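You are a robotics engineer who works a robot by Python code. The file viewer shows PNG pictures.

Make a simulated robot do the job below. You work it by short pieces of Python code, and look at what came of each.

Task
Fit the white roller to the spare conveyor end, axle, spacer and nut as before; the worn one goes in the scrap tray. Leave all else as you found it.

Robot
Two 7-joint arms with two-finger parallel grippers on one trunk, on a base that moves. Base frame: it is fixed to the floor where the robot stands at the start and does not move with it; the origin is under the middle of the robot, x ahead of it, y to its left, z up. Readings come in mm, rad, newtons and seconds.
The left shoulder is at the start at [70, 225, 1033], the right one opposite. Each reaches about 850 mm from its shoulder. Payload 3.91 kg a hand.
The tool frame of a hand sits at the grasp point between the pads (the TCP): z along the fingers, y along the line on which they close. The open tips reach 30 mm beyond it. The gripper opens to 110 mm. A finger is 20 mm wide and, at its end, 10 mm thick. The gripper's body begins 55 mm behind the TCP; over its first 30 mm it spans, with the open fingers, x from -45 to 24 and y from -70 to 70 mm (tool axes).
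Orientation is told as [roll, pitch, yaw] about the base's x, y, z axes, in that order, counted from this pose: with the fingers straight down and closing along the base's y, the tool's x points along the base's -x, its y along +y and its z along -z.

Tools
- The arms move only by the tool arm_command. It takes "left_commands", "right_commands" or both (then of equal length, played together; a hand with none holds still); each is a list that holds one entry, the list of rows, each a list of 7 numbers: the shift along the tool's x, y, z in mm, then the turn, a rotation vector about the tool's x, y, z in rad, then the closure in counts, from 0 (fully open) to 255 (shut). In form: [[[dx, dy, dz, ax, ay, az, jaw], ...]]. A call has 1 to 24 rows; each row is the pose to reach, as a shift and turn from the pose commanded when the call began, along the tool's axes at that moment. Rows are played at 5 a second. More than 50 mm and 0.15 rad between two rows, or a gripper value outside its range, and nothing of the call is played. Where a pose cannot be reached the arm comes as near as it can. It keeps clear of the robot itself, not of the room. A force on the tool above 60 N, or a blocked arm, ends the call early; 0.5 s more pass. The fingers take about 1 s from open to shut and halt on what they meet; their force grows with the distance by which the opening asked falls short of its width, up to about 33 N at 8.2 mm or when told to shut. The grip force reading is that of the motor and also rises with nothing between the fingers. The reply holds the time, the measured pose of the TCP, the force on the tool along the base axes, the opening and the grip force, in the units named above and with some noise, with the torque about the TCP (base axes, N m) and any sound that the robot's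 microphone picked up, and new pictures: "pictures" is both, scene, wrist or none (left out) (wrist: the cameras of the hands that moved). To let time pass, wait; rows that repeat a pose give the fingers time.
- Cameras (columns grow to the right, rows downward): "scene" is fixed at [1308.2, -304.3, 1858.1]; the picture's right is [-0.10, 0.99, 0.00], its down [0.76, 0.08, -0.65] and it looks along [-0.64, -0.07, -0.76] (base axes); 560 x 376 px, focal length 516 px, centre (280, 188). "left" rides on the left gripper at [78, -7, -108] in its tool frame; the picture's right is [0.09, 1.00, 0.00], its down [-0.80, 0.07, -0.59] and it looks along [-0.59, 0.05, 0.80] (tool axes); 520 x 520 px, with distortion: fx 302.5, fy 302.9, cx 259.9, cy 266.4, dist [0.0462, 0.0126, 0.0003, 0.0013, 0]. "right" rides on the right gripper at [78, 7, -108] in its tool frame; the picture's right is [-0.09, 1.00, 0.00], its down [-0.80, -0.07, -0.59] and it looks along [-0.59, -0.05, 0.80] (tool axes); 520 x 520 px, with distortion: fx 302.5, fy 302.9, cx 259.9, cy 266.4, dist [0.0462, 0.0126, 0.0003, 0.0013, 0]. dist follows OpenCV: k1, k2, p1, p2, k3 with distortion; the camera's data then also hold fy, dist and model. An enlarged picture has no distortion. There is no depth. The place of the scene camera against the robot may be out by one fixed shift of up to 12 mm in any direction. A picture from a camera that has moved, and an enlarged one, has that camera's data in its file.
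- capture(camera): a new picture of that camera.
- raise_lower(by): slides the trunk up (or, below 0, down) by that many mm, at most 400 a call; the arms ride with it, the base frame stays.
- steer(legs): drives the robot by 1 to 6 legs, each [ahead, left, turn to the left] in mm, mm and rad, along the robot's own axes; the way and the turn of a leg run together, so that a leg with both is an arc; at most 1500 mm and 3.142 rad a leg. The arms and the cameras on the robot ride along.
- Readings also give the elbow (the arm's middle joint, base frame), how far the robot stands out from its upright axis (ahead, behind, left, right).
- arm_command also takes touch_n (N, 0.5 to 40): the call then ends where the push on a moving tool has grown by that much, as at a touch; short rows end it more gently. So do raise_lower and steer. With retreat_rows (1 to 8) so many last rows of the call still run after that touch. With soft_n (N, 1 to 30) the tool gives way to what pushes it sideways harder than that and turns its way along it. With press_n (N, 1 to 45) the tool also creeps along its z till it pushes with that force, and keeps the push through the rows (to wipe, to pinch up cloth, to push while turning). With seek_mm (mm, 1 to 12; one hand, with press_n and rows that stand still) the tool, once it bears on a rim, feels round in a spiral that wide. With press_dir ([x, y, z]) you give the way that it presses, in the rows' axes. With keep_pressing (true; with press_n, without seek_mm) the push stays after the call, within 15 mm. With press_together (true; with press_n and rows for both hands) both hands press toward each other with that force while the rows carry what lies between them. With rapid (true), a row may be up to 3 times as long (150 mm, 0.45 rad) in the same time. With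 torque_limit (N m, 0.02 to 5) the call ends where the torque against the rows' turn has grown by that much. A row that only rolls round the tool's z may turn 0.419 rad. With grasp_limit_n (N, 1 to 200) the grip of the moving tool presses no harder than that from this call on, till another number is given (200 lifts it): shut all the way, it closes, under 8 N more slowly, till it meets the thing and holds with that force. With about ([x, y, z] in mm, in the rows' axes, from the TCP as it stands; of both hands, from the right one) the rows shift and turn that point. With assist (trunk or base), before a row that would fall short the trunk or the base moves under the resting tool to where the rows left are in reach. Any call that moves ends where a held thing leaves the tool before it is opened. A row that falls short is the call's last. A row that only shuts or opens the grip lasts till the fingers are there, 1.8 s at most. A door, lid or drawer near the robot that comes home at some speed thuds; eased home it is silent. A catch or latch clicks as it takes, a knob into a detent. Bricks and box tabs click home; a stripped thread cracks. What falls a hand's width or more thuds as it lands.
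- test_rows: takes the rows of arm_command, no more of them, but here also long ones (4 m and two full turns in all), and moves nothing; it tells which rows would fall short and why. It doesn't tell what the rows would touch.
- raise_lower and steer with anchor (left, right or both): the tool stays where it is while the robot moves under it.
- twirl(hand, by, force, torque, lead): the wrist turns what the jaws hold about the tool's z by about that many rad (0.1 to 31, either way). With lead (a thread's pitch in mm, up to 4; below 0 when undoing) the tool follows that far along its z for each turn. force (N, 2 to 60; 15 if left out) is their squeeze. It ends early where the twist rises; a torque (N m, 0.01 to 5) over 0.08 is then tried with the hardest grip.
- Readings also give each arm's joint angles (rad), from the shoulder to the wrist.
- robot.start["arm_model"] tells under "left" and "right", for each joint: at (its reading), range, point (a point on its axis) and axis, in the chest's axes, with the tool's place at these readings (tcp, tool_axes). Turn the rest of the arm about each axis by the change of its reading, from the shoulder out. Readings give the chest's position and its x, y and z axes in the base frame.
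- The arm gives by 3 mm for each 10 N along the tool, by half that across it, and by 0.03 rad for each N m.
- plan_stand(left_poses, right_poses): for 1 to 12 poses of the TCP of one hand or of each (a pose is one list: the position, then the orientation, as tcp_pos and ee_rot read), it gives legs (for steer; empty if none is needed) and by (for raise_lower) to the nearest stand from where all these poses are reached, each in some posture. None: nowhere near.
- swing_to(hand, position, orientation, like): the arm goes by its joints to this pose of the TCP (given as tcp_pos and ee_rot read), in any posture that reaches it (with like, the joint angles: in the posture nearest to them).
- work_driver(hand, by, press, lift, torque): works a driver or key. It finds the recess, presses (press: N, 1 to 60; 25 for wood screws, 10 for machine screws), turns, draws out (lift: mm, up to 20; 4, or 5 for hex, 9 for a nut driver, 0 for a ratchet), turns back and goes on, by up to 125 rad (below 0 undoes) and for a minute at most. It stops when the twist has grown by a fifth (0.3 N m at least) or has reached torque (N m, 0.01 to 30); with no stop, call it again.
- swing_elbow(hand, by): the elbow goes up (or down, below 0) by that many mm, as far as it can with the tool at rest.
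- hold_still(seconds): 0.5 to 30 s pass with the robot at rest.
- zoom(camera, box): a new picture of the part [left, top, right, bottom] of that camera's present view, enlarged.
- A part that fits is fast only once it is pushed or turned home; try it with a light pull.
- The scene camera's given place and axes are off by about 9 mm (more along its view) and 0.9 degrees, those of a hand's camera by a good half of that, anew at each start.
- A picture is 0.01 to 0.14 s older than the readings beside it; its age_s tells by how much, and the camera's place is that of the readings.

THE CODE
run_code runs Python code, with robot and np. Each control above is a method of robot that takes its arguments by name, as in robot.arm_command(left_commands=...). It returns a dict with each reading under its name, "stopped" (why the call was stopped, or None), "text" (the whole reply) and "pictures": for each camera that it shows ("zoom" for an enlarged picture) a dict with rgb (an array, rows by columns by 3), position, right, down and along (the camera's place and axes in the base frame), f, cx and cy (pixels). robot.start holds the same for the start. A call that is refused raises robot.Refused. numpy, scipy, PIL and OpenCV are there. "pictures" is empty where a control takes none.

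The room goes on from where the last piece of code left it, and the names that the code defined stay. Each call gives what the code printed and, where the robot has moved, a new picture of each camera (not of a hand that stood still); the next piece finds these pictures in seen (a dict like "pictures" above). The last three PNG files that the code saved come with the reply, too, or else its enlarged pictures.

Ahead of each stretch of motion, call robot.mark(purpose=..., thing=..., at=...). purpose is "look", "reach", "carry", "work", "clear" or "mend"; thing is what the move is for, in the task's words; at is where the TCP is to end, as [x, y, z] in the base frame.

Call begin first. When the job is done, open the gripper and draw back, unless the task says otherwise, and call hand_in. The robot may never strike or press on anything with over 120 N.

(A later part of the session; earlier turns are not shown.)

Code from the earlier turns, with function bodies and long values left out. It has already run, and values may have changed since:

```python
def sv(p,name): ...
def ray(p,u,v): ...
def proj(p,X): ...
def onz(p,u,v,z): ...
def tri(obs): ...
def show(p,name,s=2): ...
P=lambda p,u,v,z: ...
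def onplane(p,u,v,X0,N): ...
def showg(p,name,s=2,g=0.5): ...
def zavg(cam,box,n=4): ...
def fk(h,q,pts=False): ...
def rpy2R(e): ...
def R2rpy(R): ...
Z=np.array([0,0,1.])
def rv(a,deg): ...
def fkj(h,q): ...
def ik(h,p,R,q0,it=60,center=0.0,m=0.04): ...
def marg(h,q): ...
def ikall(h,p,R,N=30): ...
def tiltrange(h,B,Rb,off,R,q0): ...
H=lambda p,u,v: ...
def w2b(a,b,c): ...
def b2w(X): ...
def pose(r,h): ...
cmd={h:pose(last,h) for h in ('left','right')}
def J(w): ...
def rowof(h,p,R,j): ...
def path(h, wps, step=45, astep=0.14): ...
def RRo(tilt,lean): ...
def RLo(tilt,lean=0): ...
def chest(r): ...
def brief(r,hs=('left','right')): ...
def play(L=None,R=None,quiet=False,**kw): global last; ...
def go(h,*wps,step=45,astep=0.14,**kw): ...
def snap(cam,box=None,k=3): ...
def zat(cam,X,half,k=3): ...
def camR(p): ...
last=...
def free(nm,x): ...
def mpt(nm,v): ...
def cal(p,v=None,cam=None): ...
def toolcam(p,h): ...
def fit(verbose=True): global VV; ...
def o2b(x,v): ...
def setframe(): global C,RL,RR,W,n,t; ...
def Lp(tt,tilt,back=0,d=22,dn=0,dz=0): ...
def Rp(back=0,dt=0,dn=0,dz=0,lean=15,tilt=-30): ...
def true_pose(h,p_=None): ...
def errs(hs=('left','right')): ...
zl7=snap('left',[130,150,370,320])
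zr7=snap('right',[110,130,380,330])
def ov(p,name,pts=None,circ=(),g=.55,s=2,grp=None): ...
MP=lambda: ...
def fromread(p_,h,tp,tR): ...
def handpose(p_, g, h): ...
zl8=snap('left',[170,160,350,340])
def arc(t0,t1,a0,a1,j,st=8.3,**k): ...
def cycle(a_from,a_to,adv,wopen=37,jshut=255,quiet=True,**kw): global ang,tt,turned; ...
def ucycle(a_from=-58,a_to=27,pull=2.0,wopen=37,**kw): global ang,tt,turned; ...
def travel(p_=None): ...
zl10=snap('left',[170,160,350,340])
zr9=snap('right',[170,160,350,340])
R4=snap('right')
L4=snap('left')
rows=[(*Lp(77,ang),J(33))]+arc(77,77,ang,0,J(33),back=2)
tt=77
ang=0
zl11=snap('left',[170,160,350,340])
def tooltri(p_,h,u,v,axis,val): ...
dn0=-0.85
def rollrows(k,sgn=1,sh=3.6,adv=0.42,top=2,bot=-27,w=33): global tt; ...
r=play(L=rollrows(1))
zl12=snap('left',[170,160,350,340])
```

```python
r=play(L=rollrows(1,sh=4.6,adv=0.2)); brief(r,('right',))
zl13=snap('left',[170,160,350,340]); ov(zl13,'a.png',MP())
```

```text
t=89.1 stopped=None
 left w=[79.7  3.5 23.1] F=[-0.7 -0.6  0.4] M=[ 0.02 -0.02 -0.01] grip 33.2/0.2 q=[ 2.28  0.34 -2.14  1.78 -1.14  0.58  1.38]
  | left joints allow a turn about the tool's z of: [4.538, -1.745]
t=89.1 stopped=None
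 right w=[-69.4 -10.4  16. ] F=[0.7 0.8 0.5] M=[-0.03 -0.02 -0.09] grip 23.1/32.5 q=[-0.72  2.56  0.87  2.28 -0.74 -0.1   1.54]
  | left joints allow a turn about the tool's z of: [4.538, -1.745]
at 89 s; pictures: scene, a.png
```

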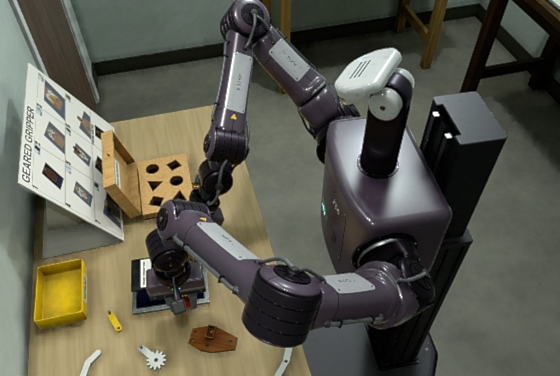

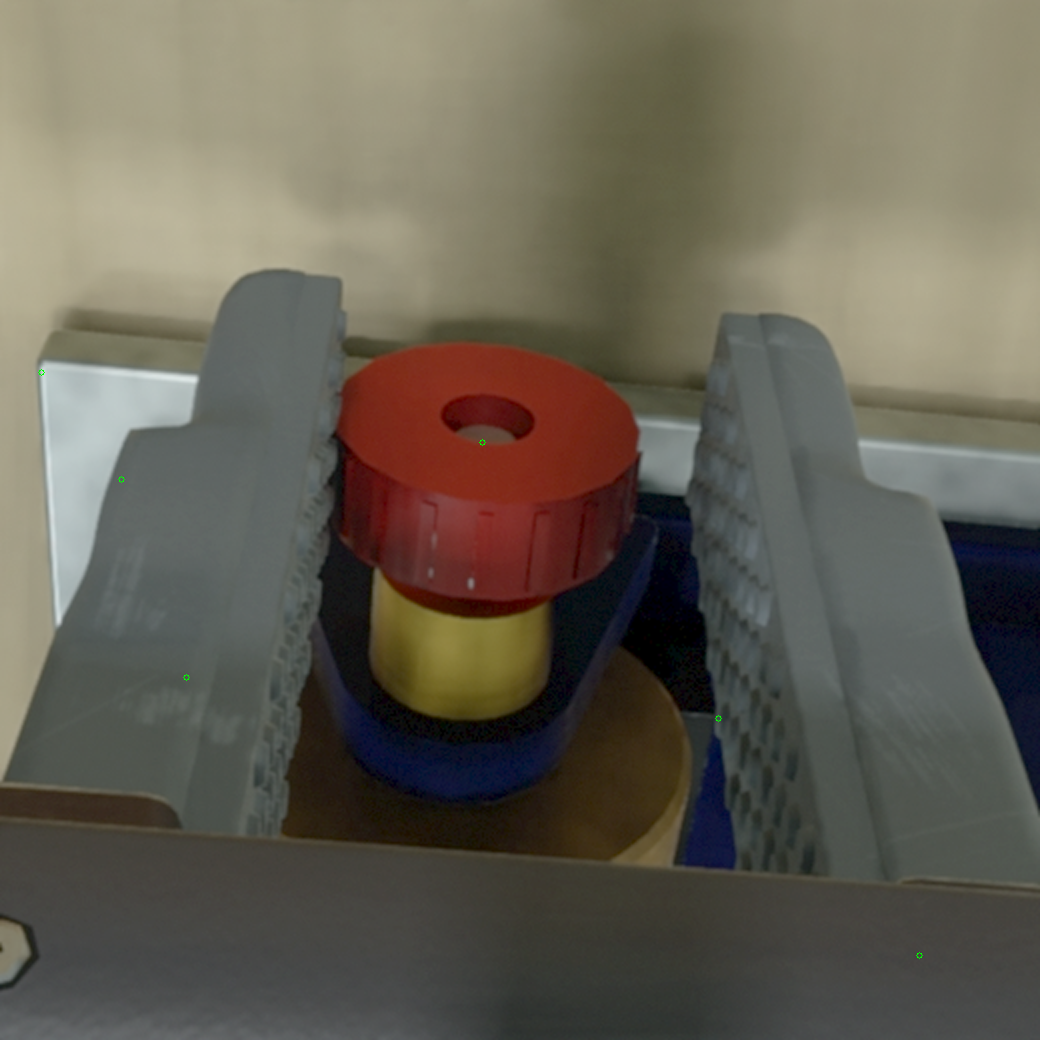

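```python
r=play(L=rollrows(3,sh=5.3,adv=0.2)); brief(r,('right',))
zl14=snap('left',[170,160,350,340]); ov(zl14,'a.png',MP()); zr9=snap('right',[170,160,350,340]); ov(zr9,'b.png',MP())
```

```text
t=94.4 stopped=None
 left w=[80.1  3.9 23.5] F=[ 0.2 -3.5  0.1] M=[ 0.07  0.05 -0.03] grip 33.5/1.5 q=[ 2.28  0.33 -2.15  1.78 -1.13  0.59  1.37]
  | left joints allow a turn about the tool's z of: [4.538, -1.745]
t=94.4 stopped=None
 right w=[-69.4 -10.4  16. ] F=[0.5 0.4 0.7] M=[ 0.    0.03 -0.17] grip 23.1/32.8 q=[-0.72  2.56  0.87  2.28 -0.74 -0.1   1.54]
  | left joints allow a turn about the tool's z of: [4.538, -1.745]
at 94 s; pictures: scene, a.png, b.png
```

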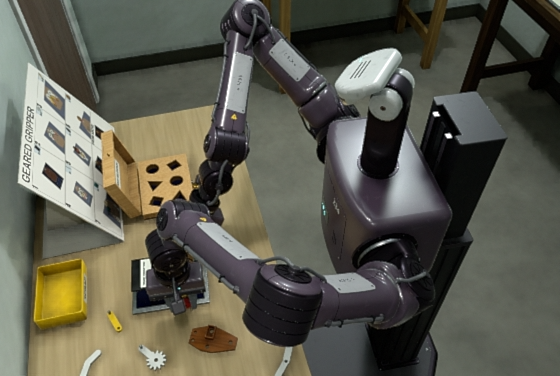

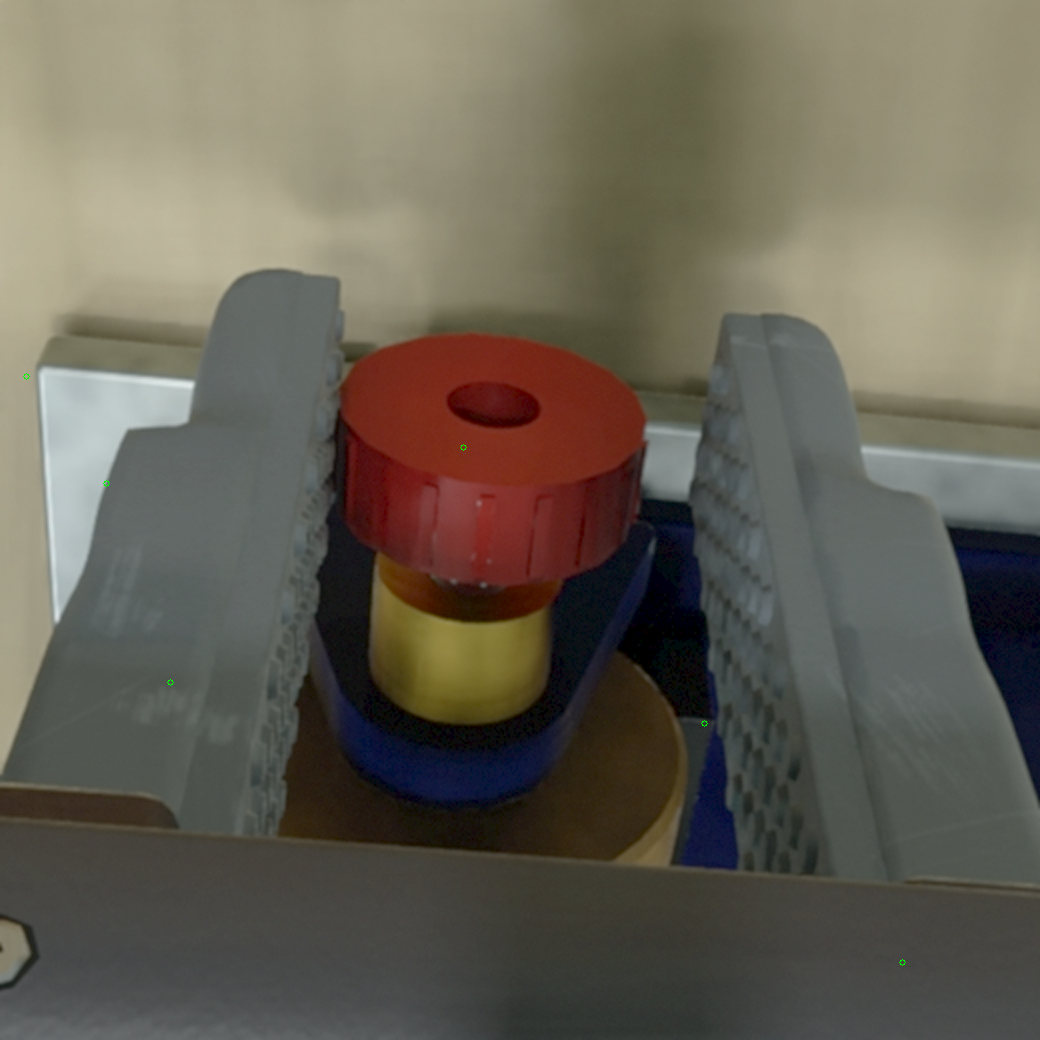

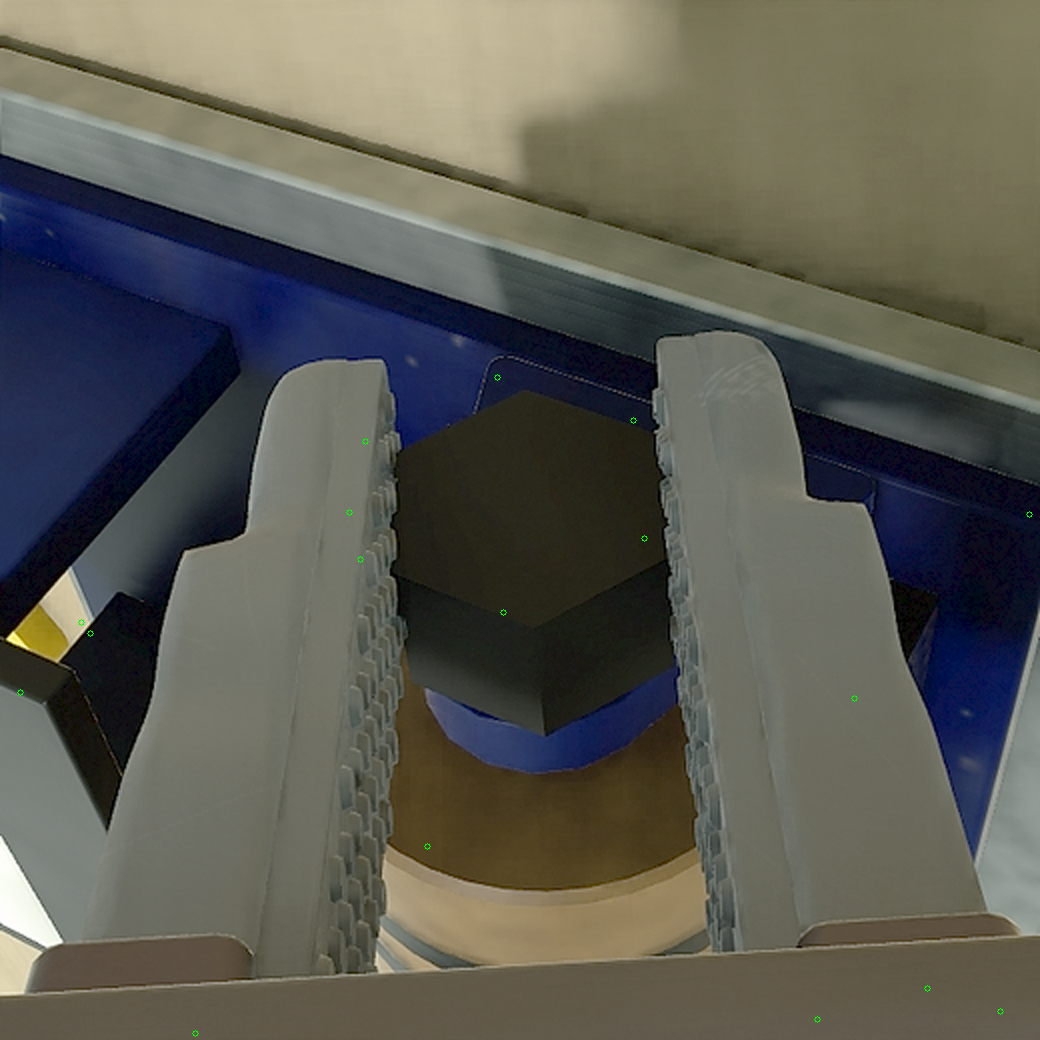

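```python
def nutgap(p_,hole,sp,d=24):
    a=tooltri(p_,'left',hole[0]/2,hole[1]/2,2,d); b=tooltri(p_,'left',sp[0]/2,sp[1]/2,2,d-8.7); print('nut face',a,'spacer face',b,'gap',a[0]-b[0]-14)
nutgap(zl11,(518,401),(495,592)); nutgap(zl14,(494,405),(465,621))
r=play(L=rollrows(3,sh=5.3,adv=0.35)); brief(r,('right',))
zl15=snap('left',[170,160,350,340]); ov(zl15,'a.png',MP())
```

```text
nut face [ 1.846 -0.634 24.   ] spacer face [-13.379  -1.226  15.3  ] gap 1.2251805699885523
nut face [ 1.214 -2.762 24.   ] spacer face [-16.979  -3.702  15.3  ] gap 4.193463309194655
t=99.6 stopped=None
 left w=[81.6  3.7 22.9] F=[ 0.2 -2.7  1.2] M=[ 0.08 -0.01  0.  ] grip 33.5/1.5 q=[ 2.27  0.34 -2.13  1.78 -1.15  0.58  1.36]
  | left joints allow a turn about the tool's z of: [4.538, -1.745]
t=99.6 stopped=None
 right w=[-69.3 -10.5  16. ] F=[-0.2  1.4  0.5] M=[-0.01  0.08 -0.13] grip 23.1/33.2 q=[-0.72  2.56  0.87  2.28 -0.74 -0.11  1.54]
  | left joints allow a turn about the tool's z of: [4.538, -1.745]
at 100 s; pictures: scene, a.png
```

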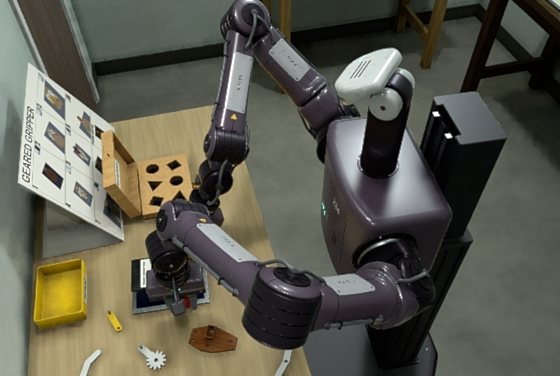

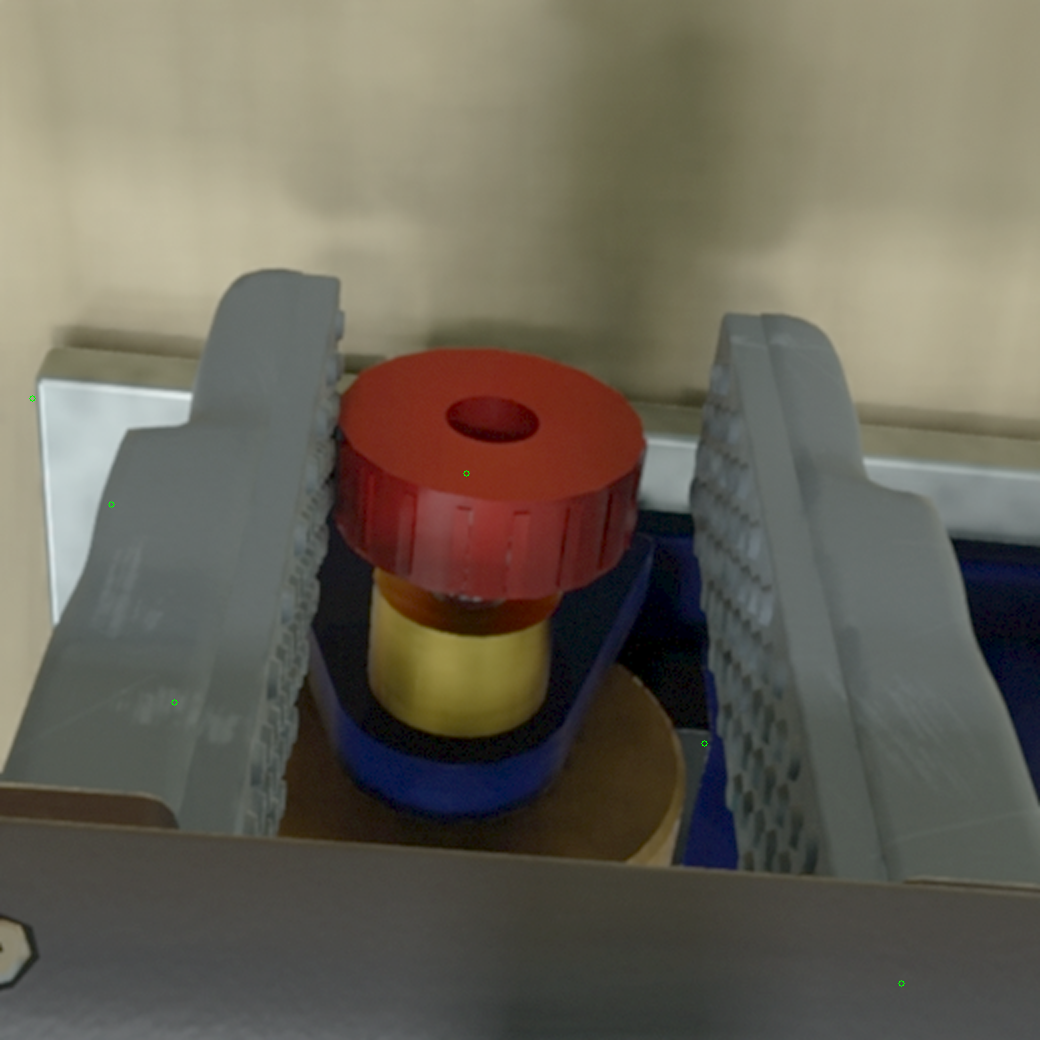

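```python
nutgap(zl15,(492,420),(463,635)); print(tt)
tt=tt-4
r=play(L=[(*Lp(tt+4,0,2,dn=dn0),J(33)),(*Lp(tt,0,0,dn=dn0),J(33)),(*Lp(tt,0,0,dn=dn0),255)]); 
zl16=snap('left',[170,160,350,340]); ov(zl16,'a.png',MP())
r=play(L=[(*Lp(tt+2,0,0,dn=dn0),255),(*Lp(tt+4,0,0,dn=dn0),255)],touch_n=6); brief(r,('right',))
zl17=snap('left',[170,160,350,340]); ov(zl17,'b.png',MP())
```

```text
nut face [-0.368 -2.803 24.   ] spacer face [-18.632  -3.758  15.3  ] gap 4.263752337591015
81.53999999999999
t=100.9 stopped=None
 left w=[77.3 -0.4 21.5] F=[ 1.1 -0.5 -0.9] M=[-0.03 -0.01  0.05] grip 26.6/33.5 q=[ 2.28  0.33 -2.14  1.79 -1.13  0.58  1.39]
  | left joints allow a turn about the tool's z of: [4.538, -1.745]
t=101.8 stopped=None
 left w=[82.   0.4 22. ] F=[ 1.   1.1 -0.2] M=[ 0.02  0.03 -0.02] grip 26.6/33.0 q=[ 2.28  0.34 -2.14  1.8  -1.13  0.58  1.39]
  | left joints allow a turn about the tool's z of: [4.538, -1.745]
t=101.8 stopped=None
 right w=[-69.3 -10.5  16. ] F=[-1.  -0.1  0.2] M=[-0.03 -0.02  0.01] grip 23.1/33.2 q=[-0.72  2.56  0.87  2.28 -0.74 -0.11  1.54]
  | left joints allow a turn about the tool's z of: [4.538, -1.745]
at 102 s; pictures: scene, left, a.png, b.png
```

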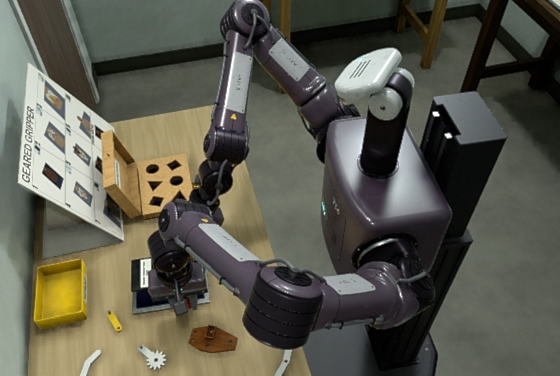

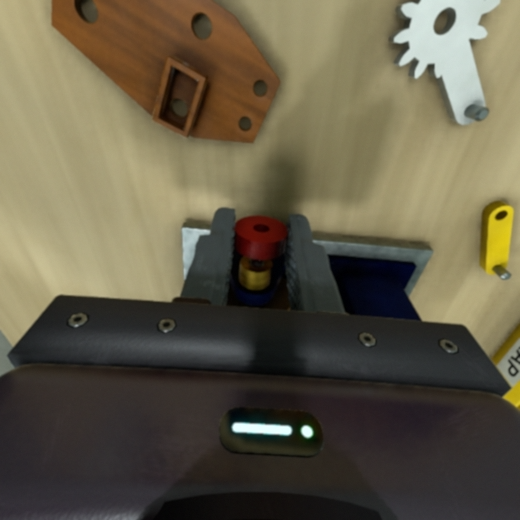

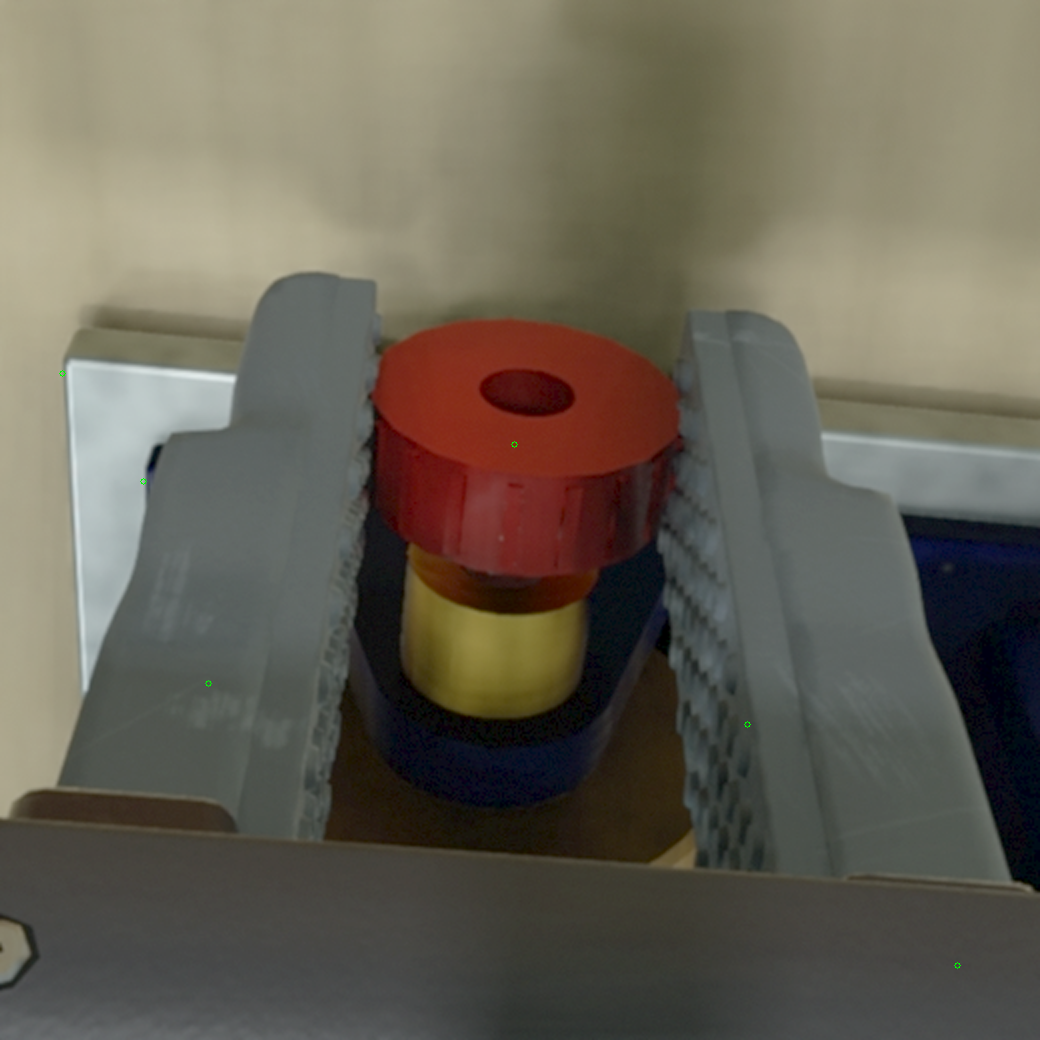

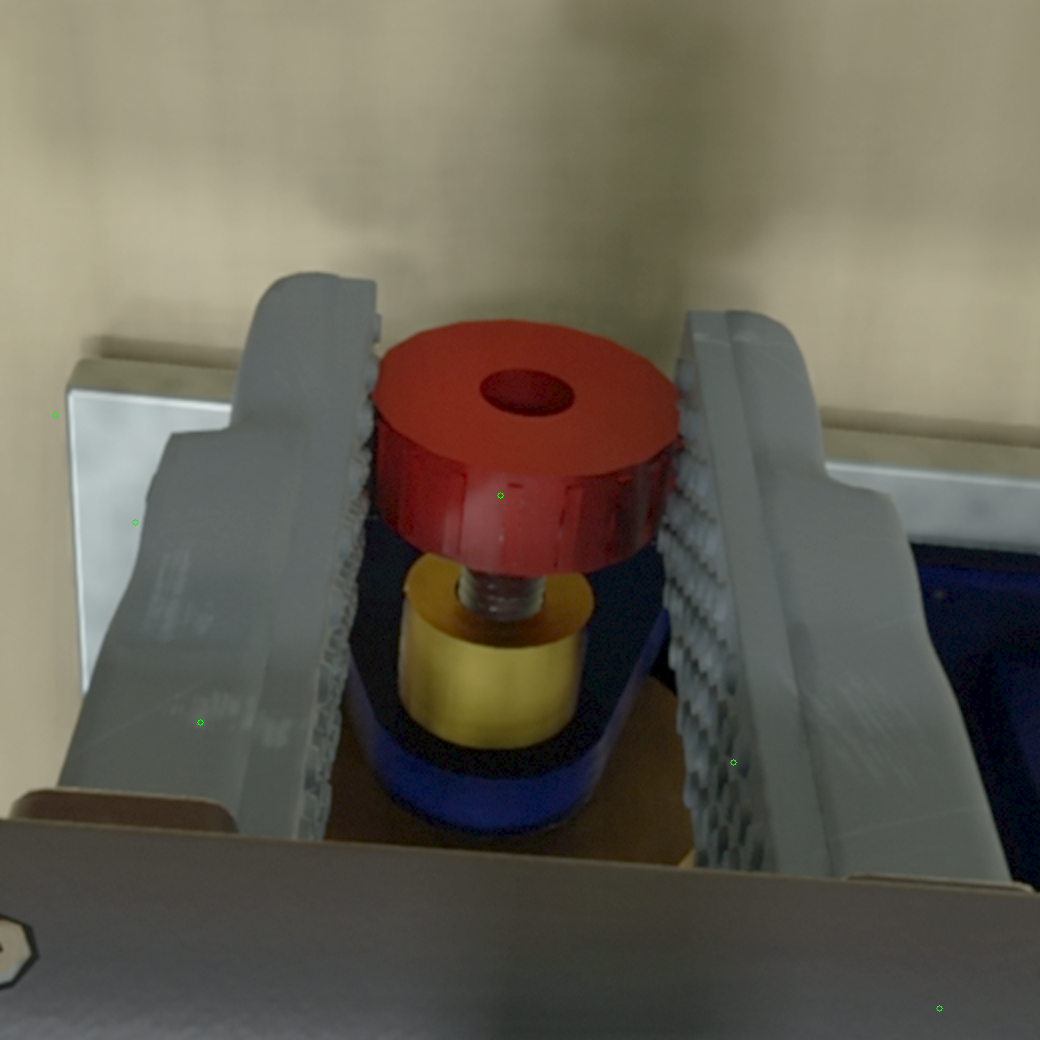

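```python
def along_line(p_,g,uv,X0,D):
    q=cal(p_); q=cal(q,VV,g) if g else q; o,d=ray(q,uv[0]/2,uv[1]/2)
    s=np.linalg.lstsq(np.stack([D,-d],1),o-X0,rcond=None)[0]; return s[0]
print([along_line(p_,g,uv,o2b(mpt(k,VV),VV),Z) for p_,g,uv,k in ((zr7,'R3',(990,424),'S-n'),(zr7,'R3',(191,214),'S-f'),(zl7,'L3',(712,229),'S+f'),(zl7,'L3',(76,505),'S+n'))])
nut_t0=tt; NUT=(100,20)
robot.mark(purpose='carry',thing='nut',at=Lp(NUT[0],0,dn=NUT[1],dz=-31.3)[0].tolist())
r=go('left',(*Lp(tt+15,0,dn=dn0),255,2),(*Lp(98,0,dn=8,dz=-6),255),(*Lp(NUT[0],0,dn=NUT[1],dz=-24),255,2),(*Lp(NUT[0],0,dn=NUT[1],dz=-31.3),255,3),(None,None,None,2)); errs()
zl18=snap('left',[170,160,350,340]); ov(zl18,'a.png',MP())
```

```text
[np.float64(-7.923343190216353), np.float64(-7.8317183396865016), np.float64(-6.8166972717436565), np.float64(-6.974631902446005)]
t=103.9 stopped=None
 left w=[100.2  19.9  -9.6] F=[-0.2 -0.3  0. ] M=[0.02 0.03 0.  ] grip 26.6/32.9 q=[ 2.21  0.36 -2.2   1.75 -1.1   0.52  1.32]
  | left joints allow a turn about the tool's z of: [4.538, -1.745]
left read-cmd [ 0.18 -0.11 -0.3 ] [ 0.002  0.006 -0.001] cam-cmd [ 0.91  2.09 -2.09] [ 0.002  0.006 -0.002]
right read-cmd [ 0.12 -1.28  0.07] [-0.002 -0.003 -0.002] cam-cmd [-0.13 -1.31 -0.61] [-0.002 -0.006 -0.002]
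at 104 s; pictures: scene, left, a.png
```

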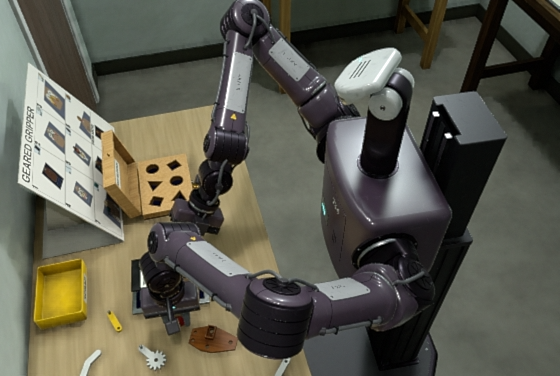

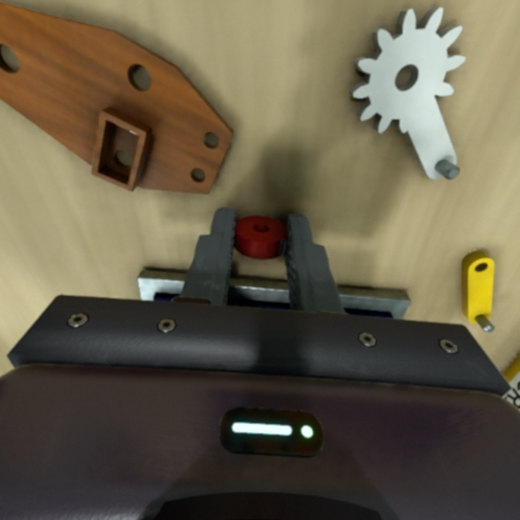

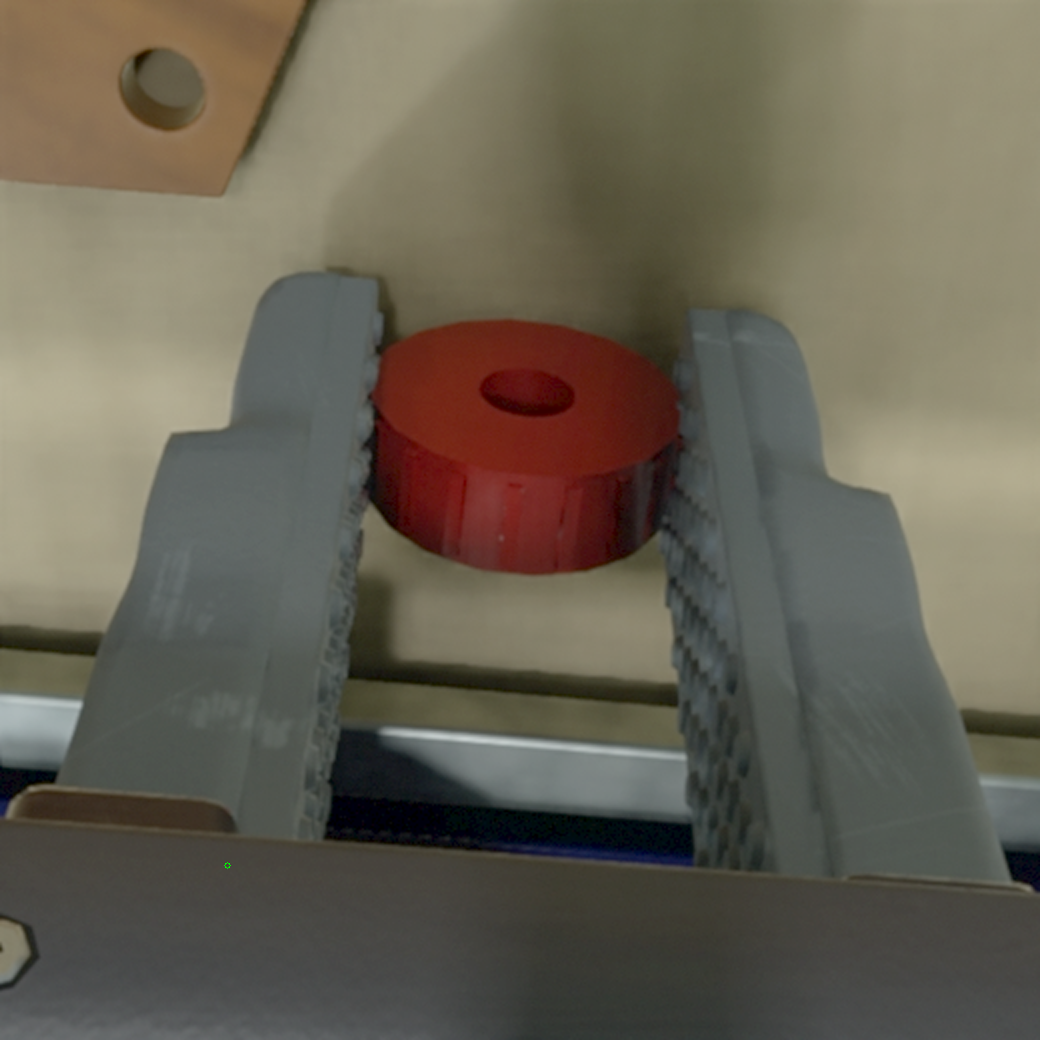

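```python
dz=-31.3
for i in range(4):
    dz-=1.2
    r=go('left',(*Lp(NUT[0],0,dn=NUT[1],dz=dz),255),(None,None,None,1))
    if r['left_ft_force'][2]>0.9: break
nut_dz=dz; print(dz)
if r['left_ft_force'][2]>0.9:
    robot.mark(purpose='clear',thing='nut',at=cmd['left'][0].tolist())
    r=go('left',(None,None,J(34)))
zl18=snap('left',[170,160,350,340]); ov(zl18,'a.png',MP())
```

```text
t=104.4 stopped=None
 left w=[101.5  21.2 -11.1] F=[0.3 0.4 0.7] M=[ 0.02 -0.02  0.  ] grip 26.6/33.5 q=[ 2.21  0.36 -2.2   1.75 -1.1   0.52  1.32]
  | left joints allow a turn about the tool's z of: [4.538, -1.745]
t=104.9 stopped=None
 left w=[101.4  21.1 -11.3] F=[0.6 0.2 2.7] M=[0.06 0.02 0.02] grip 26.6/32.2 q=[ 2.21  0.36 -2.2   1.75 -1.1   0.52  1.32]
  | left joints allow a turn about the tool's z of: [4.538, -1.745]
-33.7
t=105.7 stopped=None
 left w=[100.7  20.  -11.9] F=[0.5 0.4 0.2] M=[ 0.   -0.01 -0.04] grip 33.8/0.0 q=[ 2.21  0.36 -2.2   1.75 -1.1   0.52  1.32]
  | left joints allow a turn about the tool's z of: [4.538, -1.745]
at 106 s; pictures: scene, left, a.png
```

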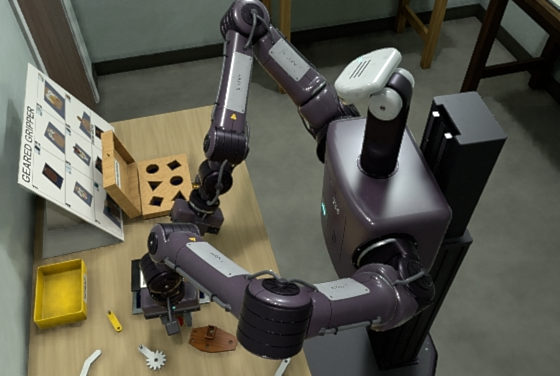

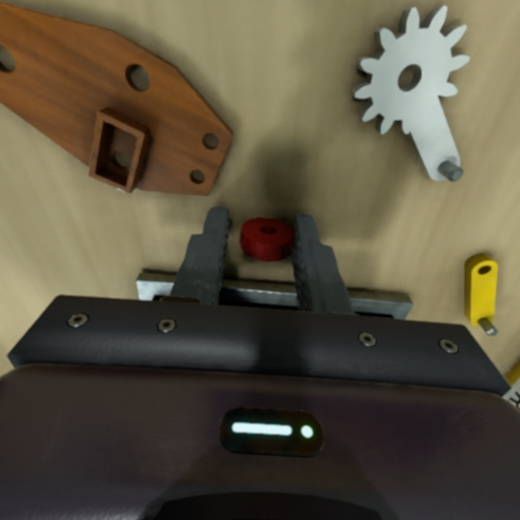

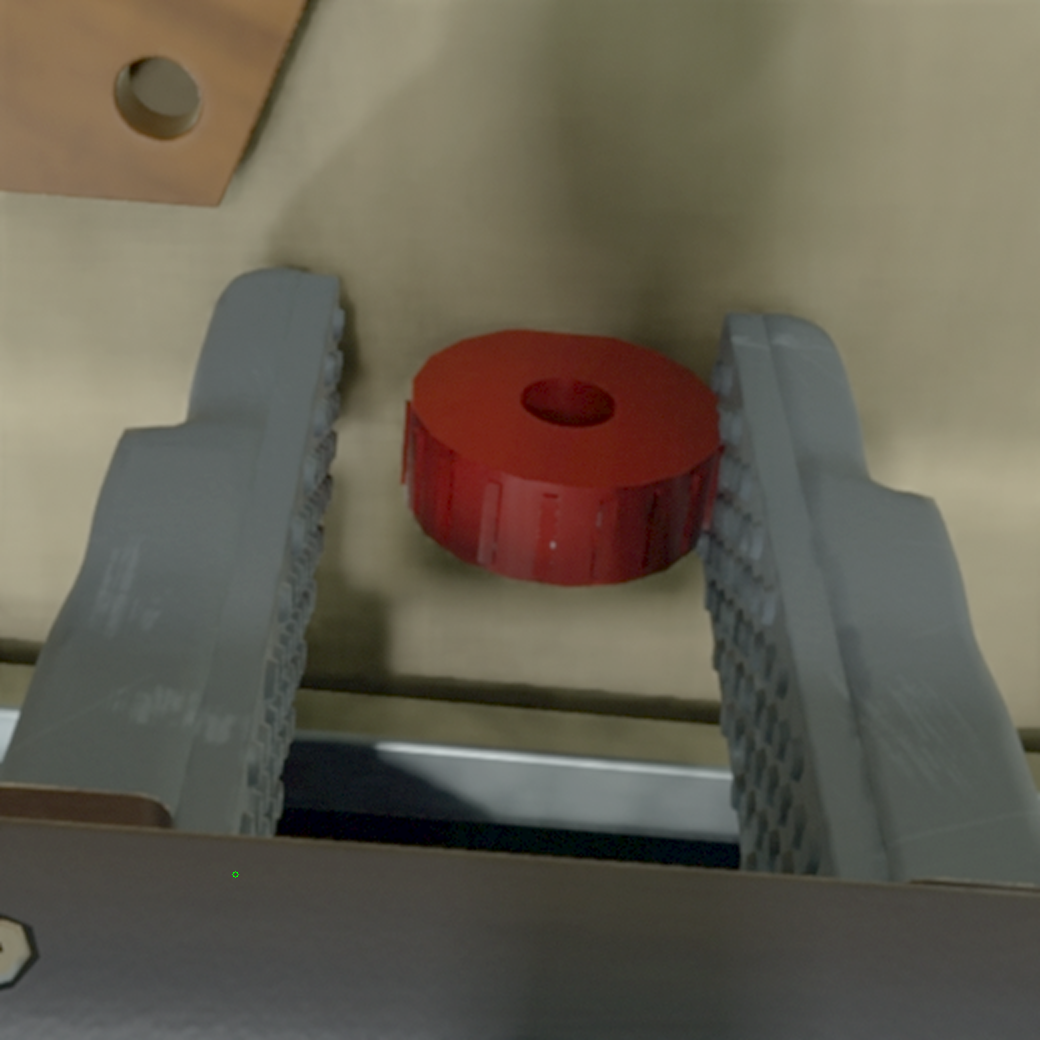

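```python
sf=tooltri(zl17,'left',495/2,647/2,2,13.3); ck=tooltri(zl17,'left',485/2,777/2,2,10); print(sf,ck)
t_sp=nut_t0+4+ck[0]+11.5; print(t_sp)
robot.mark(purpose='reach',thing='spacer',at=Lp(t_sp,0,d=24,dn=dn0)[0].tolist())
r=go('left',(*Lp(NUT[0],0,dn=NUT[1]+2.5,dz=-28),J(34)),(*Lp(NUT[0],0,dn=NUT[1]+3,dz=-2),J(34),2),(*Lp(88,0,dn=8,dz=18),J(34)),(*Lp(t_sp+3,0,dn=dn0,dz=20),J(30),2))
L5=snap('left'); zl19=snap('left',[150,100,390,340]); ov(zl19,'a.png',MP())
```

```text
[-18.197  -0.762  13.3  ] [-31.394  -0.482  10.   ]
61.64587520897611
t=107.8 stopped=None
 left w=[64.9  0.3 41.8] F=[-0.7 -1.  -0.4] M=[ 0.01 -0.01  0.  ] grip 29.5/0.0 q=[ 2.3   0.3  -2.1   1.76 -1.17  0.62  1.39]
  | left joints allow a turn about the tool's z of: [4.712, -1.571]
at 108 s; pictures: scene, left, a.png
```

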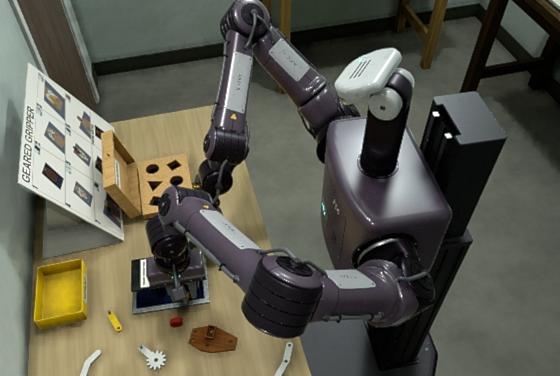

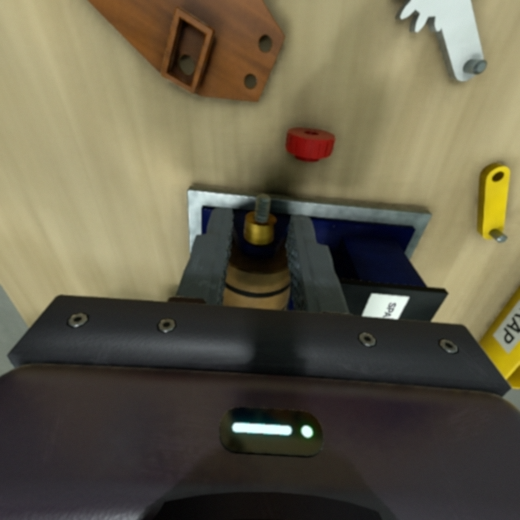

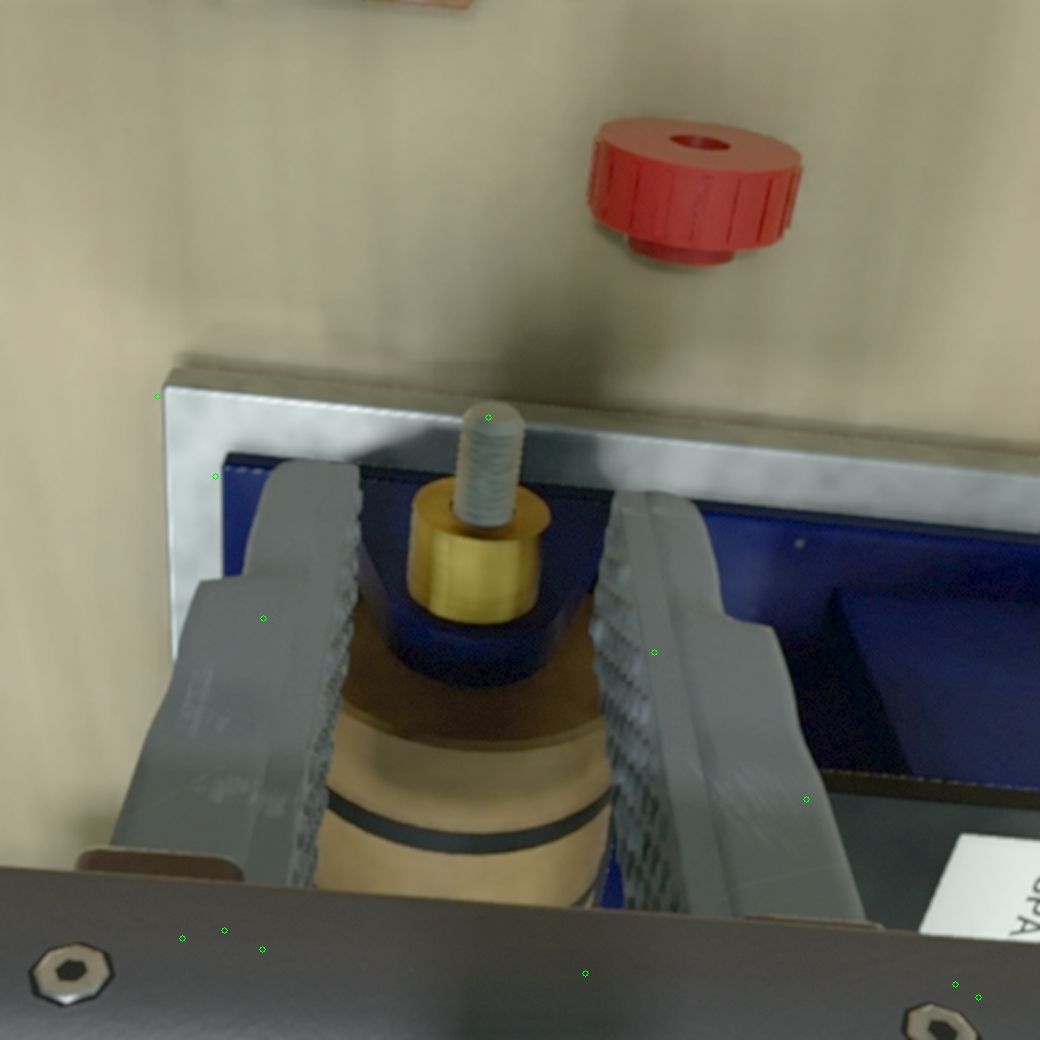

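```python
a=tooltri(zl19,'left',473/2,623/2,2,33.3); b=tooltri(zl19,'left',479/2,541/2,2,33.3); c=tooltri(zl19,'left',493/2,414/2,2,42); print(a,b,c)
t_sp=b2w(cmd['left'][0])[0]+a[0]+11.6; print(t_sp)
r=go('left',(*Lp(t_sp+.5,0,d=24,dn=dn0,dz=8),J(28)),(*Lp(t_sp,0,d=24,dn=dn0),J(28),2),(None,None,255))
zl20=snap('left',[170,160,350,340]); ov(zl20,'a.png',MP())
robot.mark(purpose='carry',thing='spacer',at=Lp(92,0,d=24,dn=-50,dz=-37)[0].tolist())
r=go('left',(*Lp(t_sp+20,0,d=24,dn=dn0),255,4)); brief(r,('right',))
zl21=snap('left',[170,160,350,340]); ov(zl21,'b.png',MP())
```

```text
[-13.412   0.39   33.3  ] [-1.032 -0.038 33.3  ] [12.467  0.378 42.   ]
62.83342077697829
t=109.4 stopped=None
 left w=[62.9 -0.7 24. ] F=[ 0.4 -1.2 -0.3] M=[-0.02  0.02 -0.01] grip 16.5/32.9 q=[ 2.26  0.3  -2.11  1.77 -1.15  0.58  1.41]
  | left joints allow a turn about the tool's z of: [4.712, -1.571]
t=110.6 stopped=None
 left w=[83.8 -0.6 24. ] F=[ 0.8  0.4 -0.3] M=[ 0.01 -0.02 -0.01] grip 15.6/33.4 q=[ 2.29  0.35 -2.14  1.8  -1.14  0.58  1.38]
  | left joints allow a turn about the tool's z of: [4.538, -1.745]
t=110.6 stopped=None
 right w=[-69.3 -10.5  16. ] F=[ 0.2 -0.2  0.7] M=[ 0.01  0.08 -0.03] grip 23.1/32.7 q=[-0.72  2.55  0.87  2.28 -0.74 -0.1   1.54]
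  | left joints allow a turn about the tool's z of: [4.538, -1.745]
at 111 s; pictures: scene, left, a.png, b.png
```

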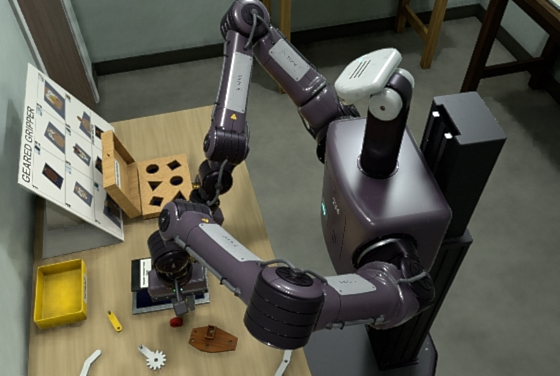

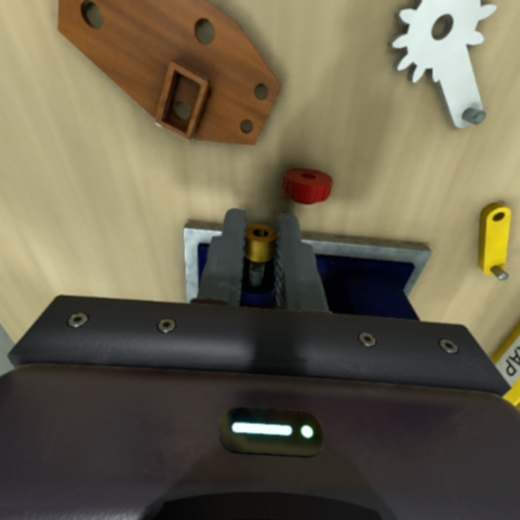

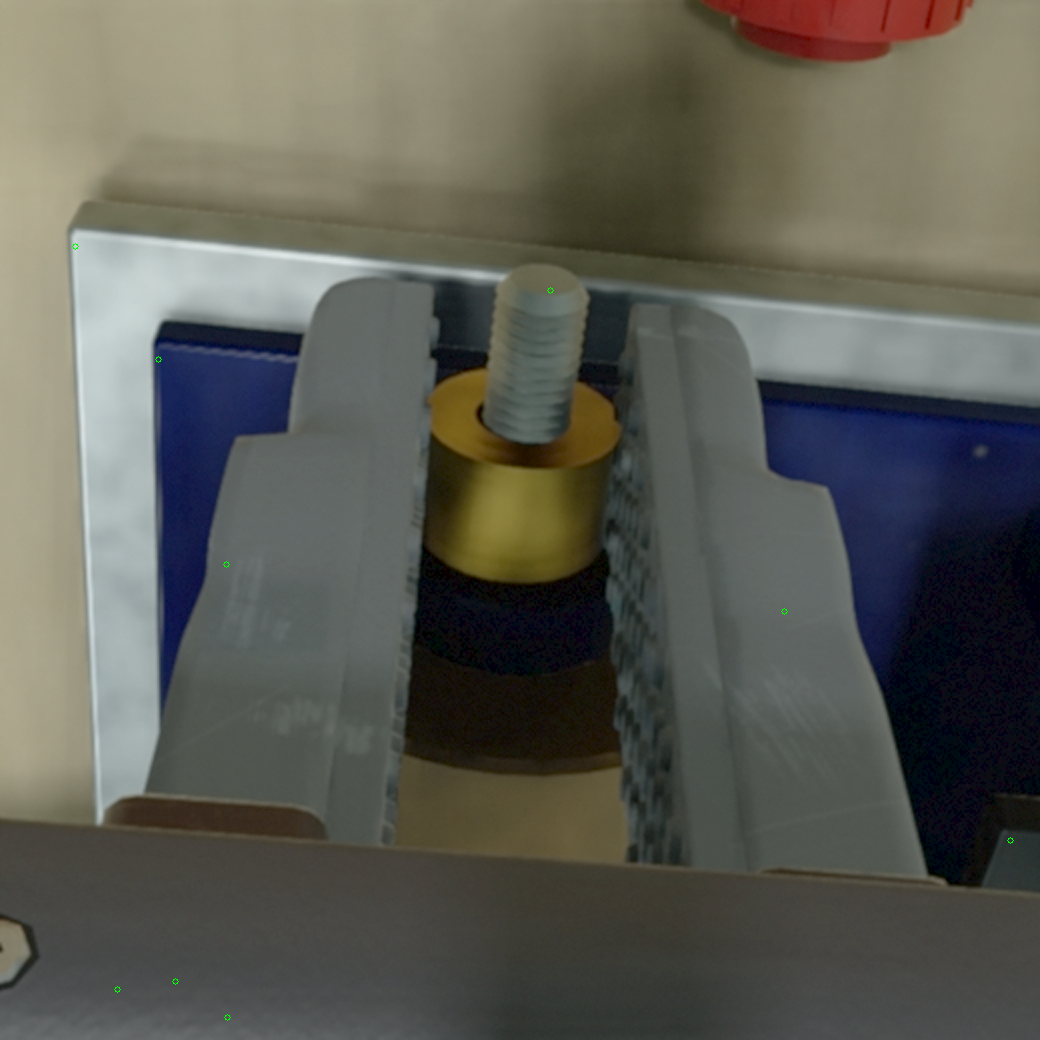

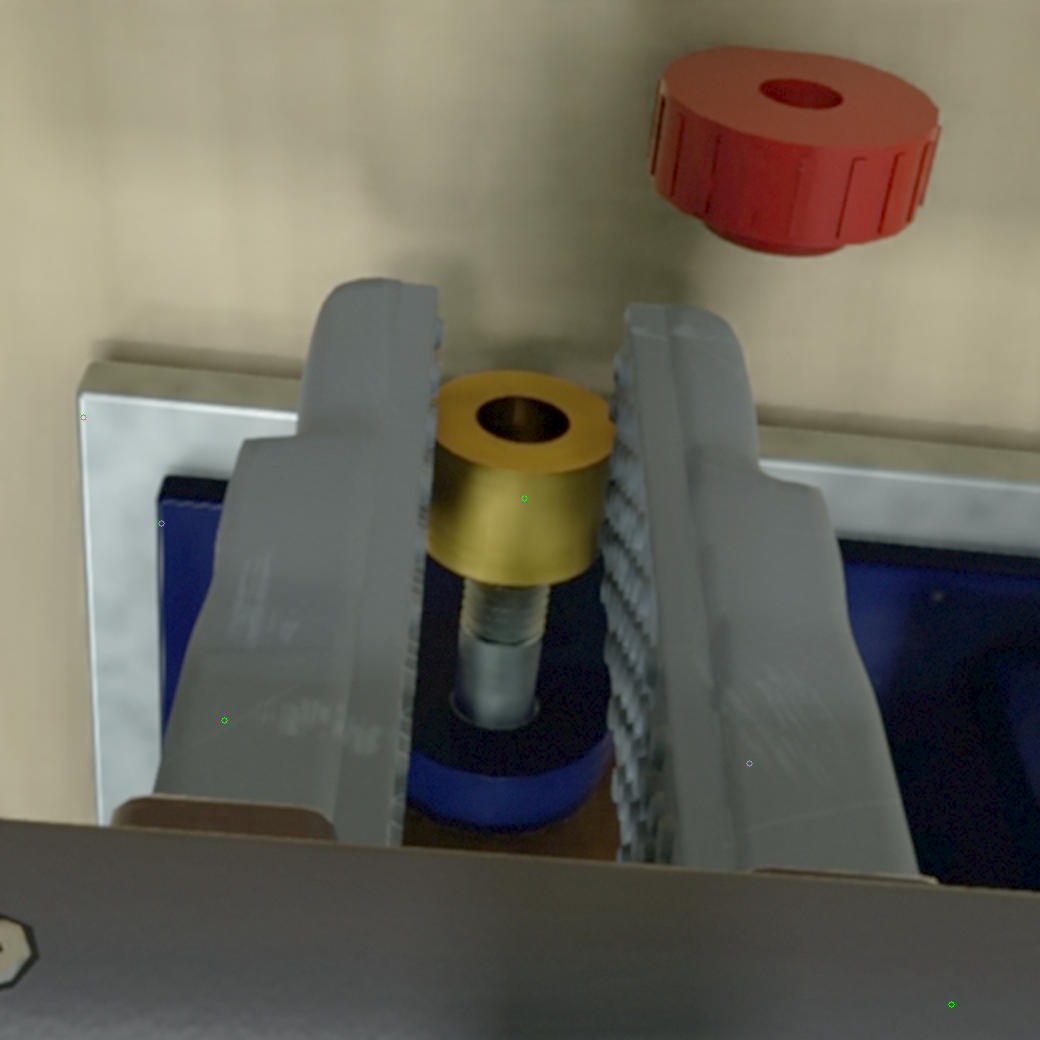

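```python
SP=(96,-42); sp_dz=-38.2
r=go('left',(*Lp(t_sp+32,0,d=24,dn=dn0),255,2),(*Lp(96,0,d=24,dn=-22,dz=-8),255),(*Lp(SP[0],0,d=24,dn=SP[1],dz=-30),255,2),(*Lp(SP[0],0,d=24,dn=SP[1],dz=sp_dz),255,3),(None,None,None,2))
zl22=snap('left',[170,160,350,340]); ov(zl22,'a.png',MP())
```

```text
t=112.6 stopped=None
 left w=[ 97.2 -42.3 -14.3] F=[ 0.2 -0.1  0.5] M=[ 0.02 -0.05  0.  ] grip 15.6/32.9 q=[ 2.26  0.44 -2.15  2.   -1.09  0.46  1.48]
  | left joints allow a turn about the tool's z of: [4.712, -1.571]
at 113 s; pictures: scene, left, a.png
```

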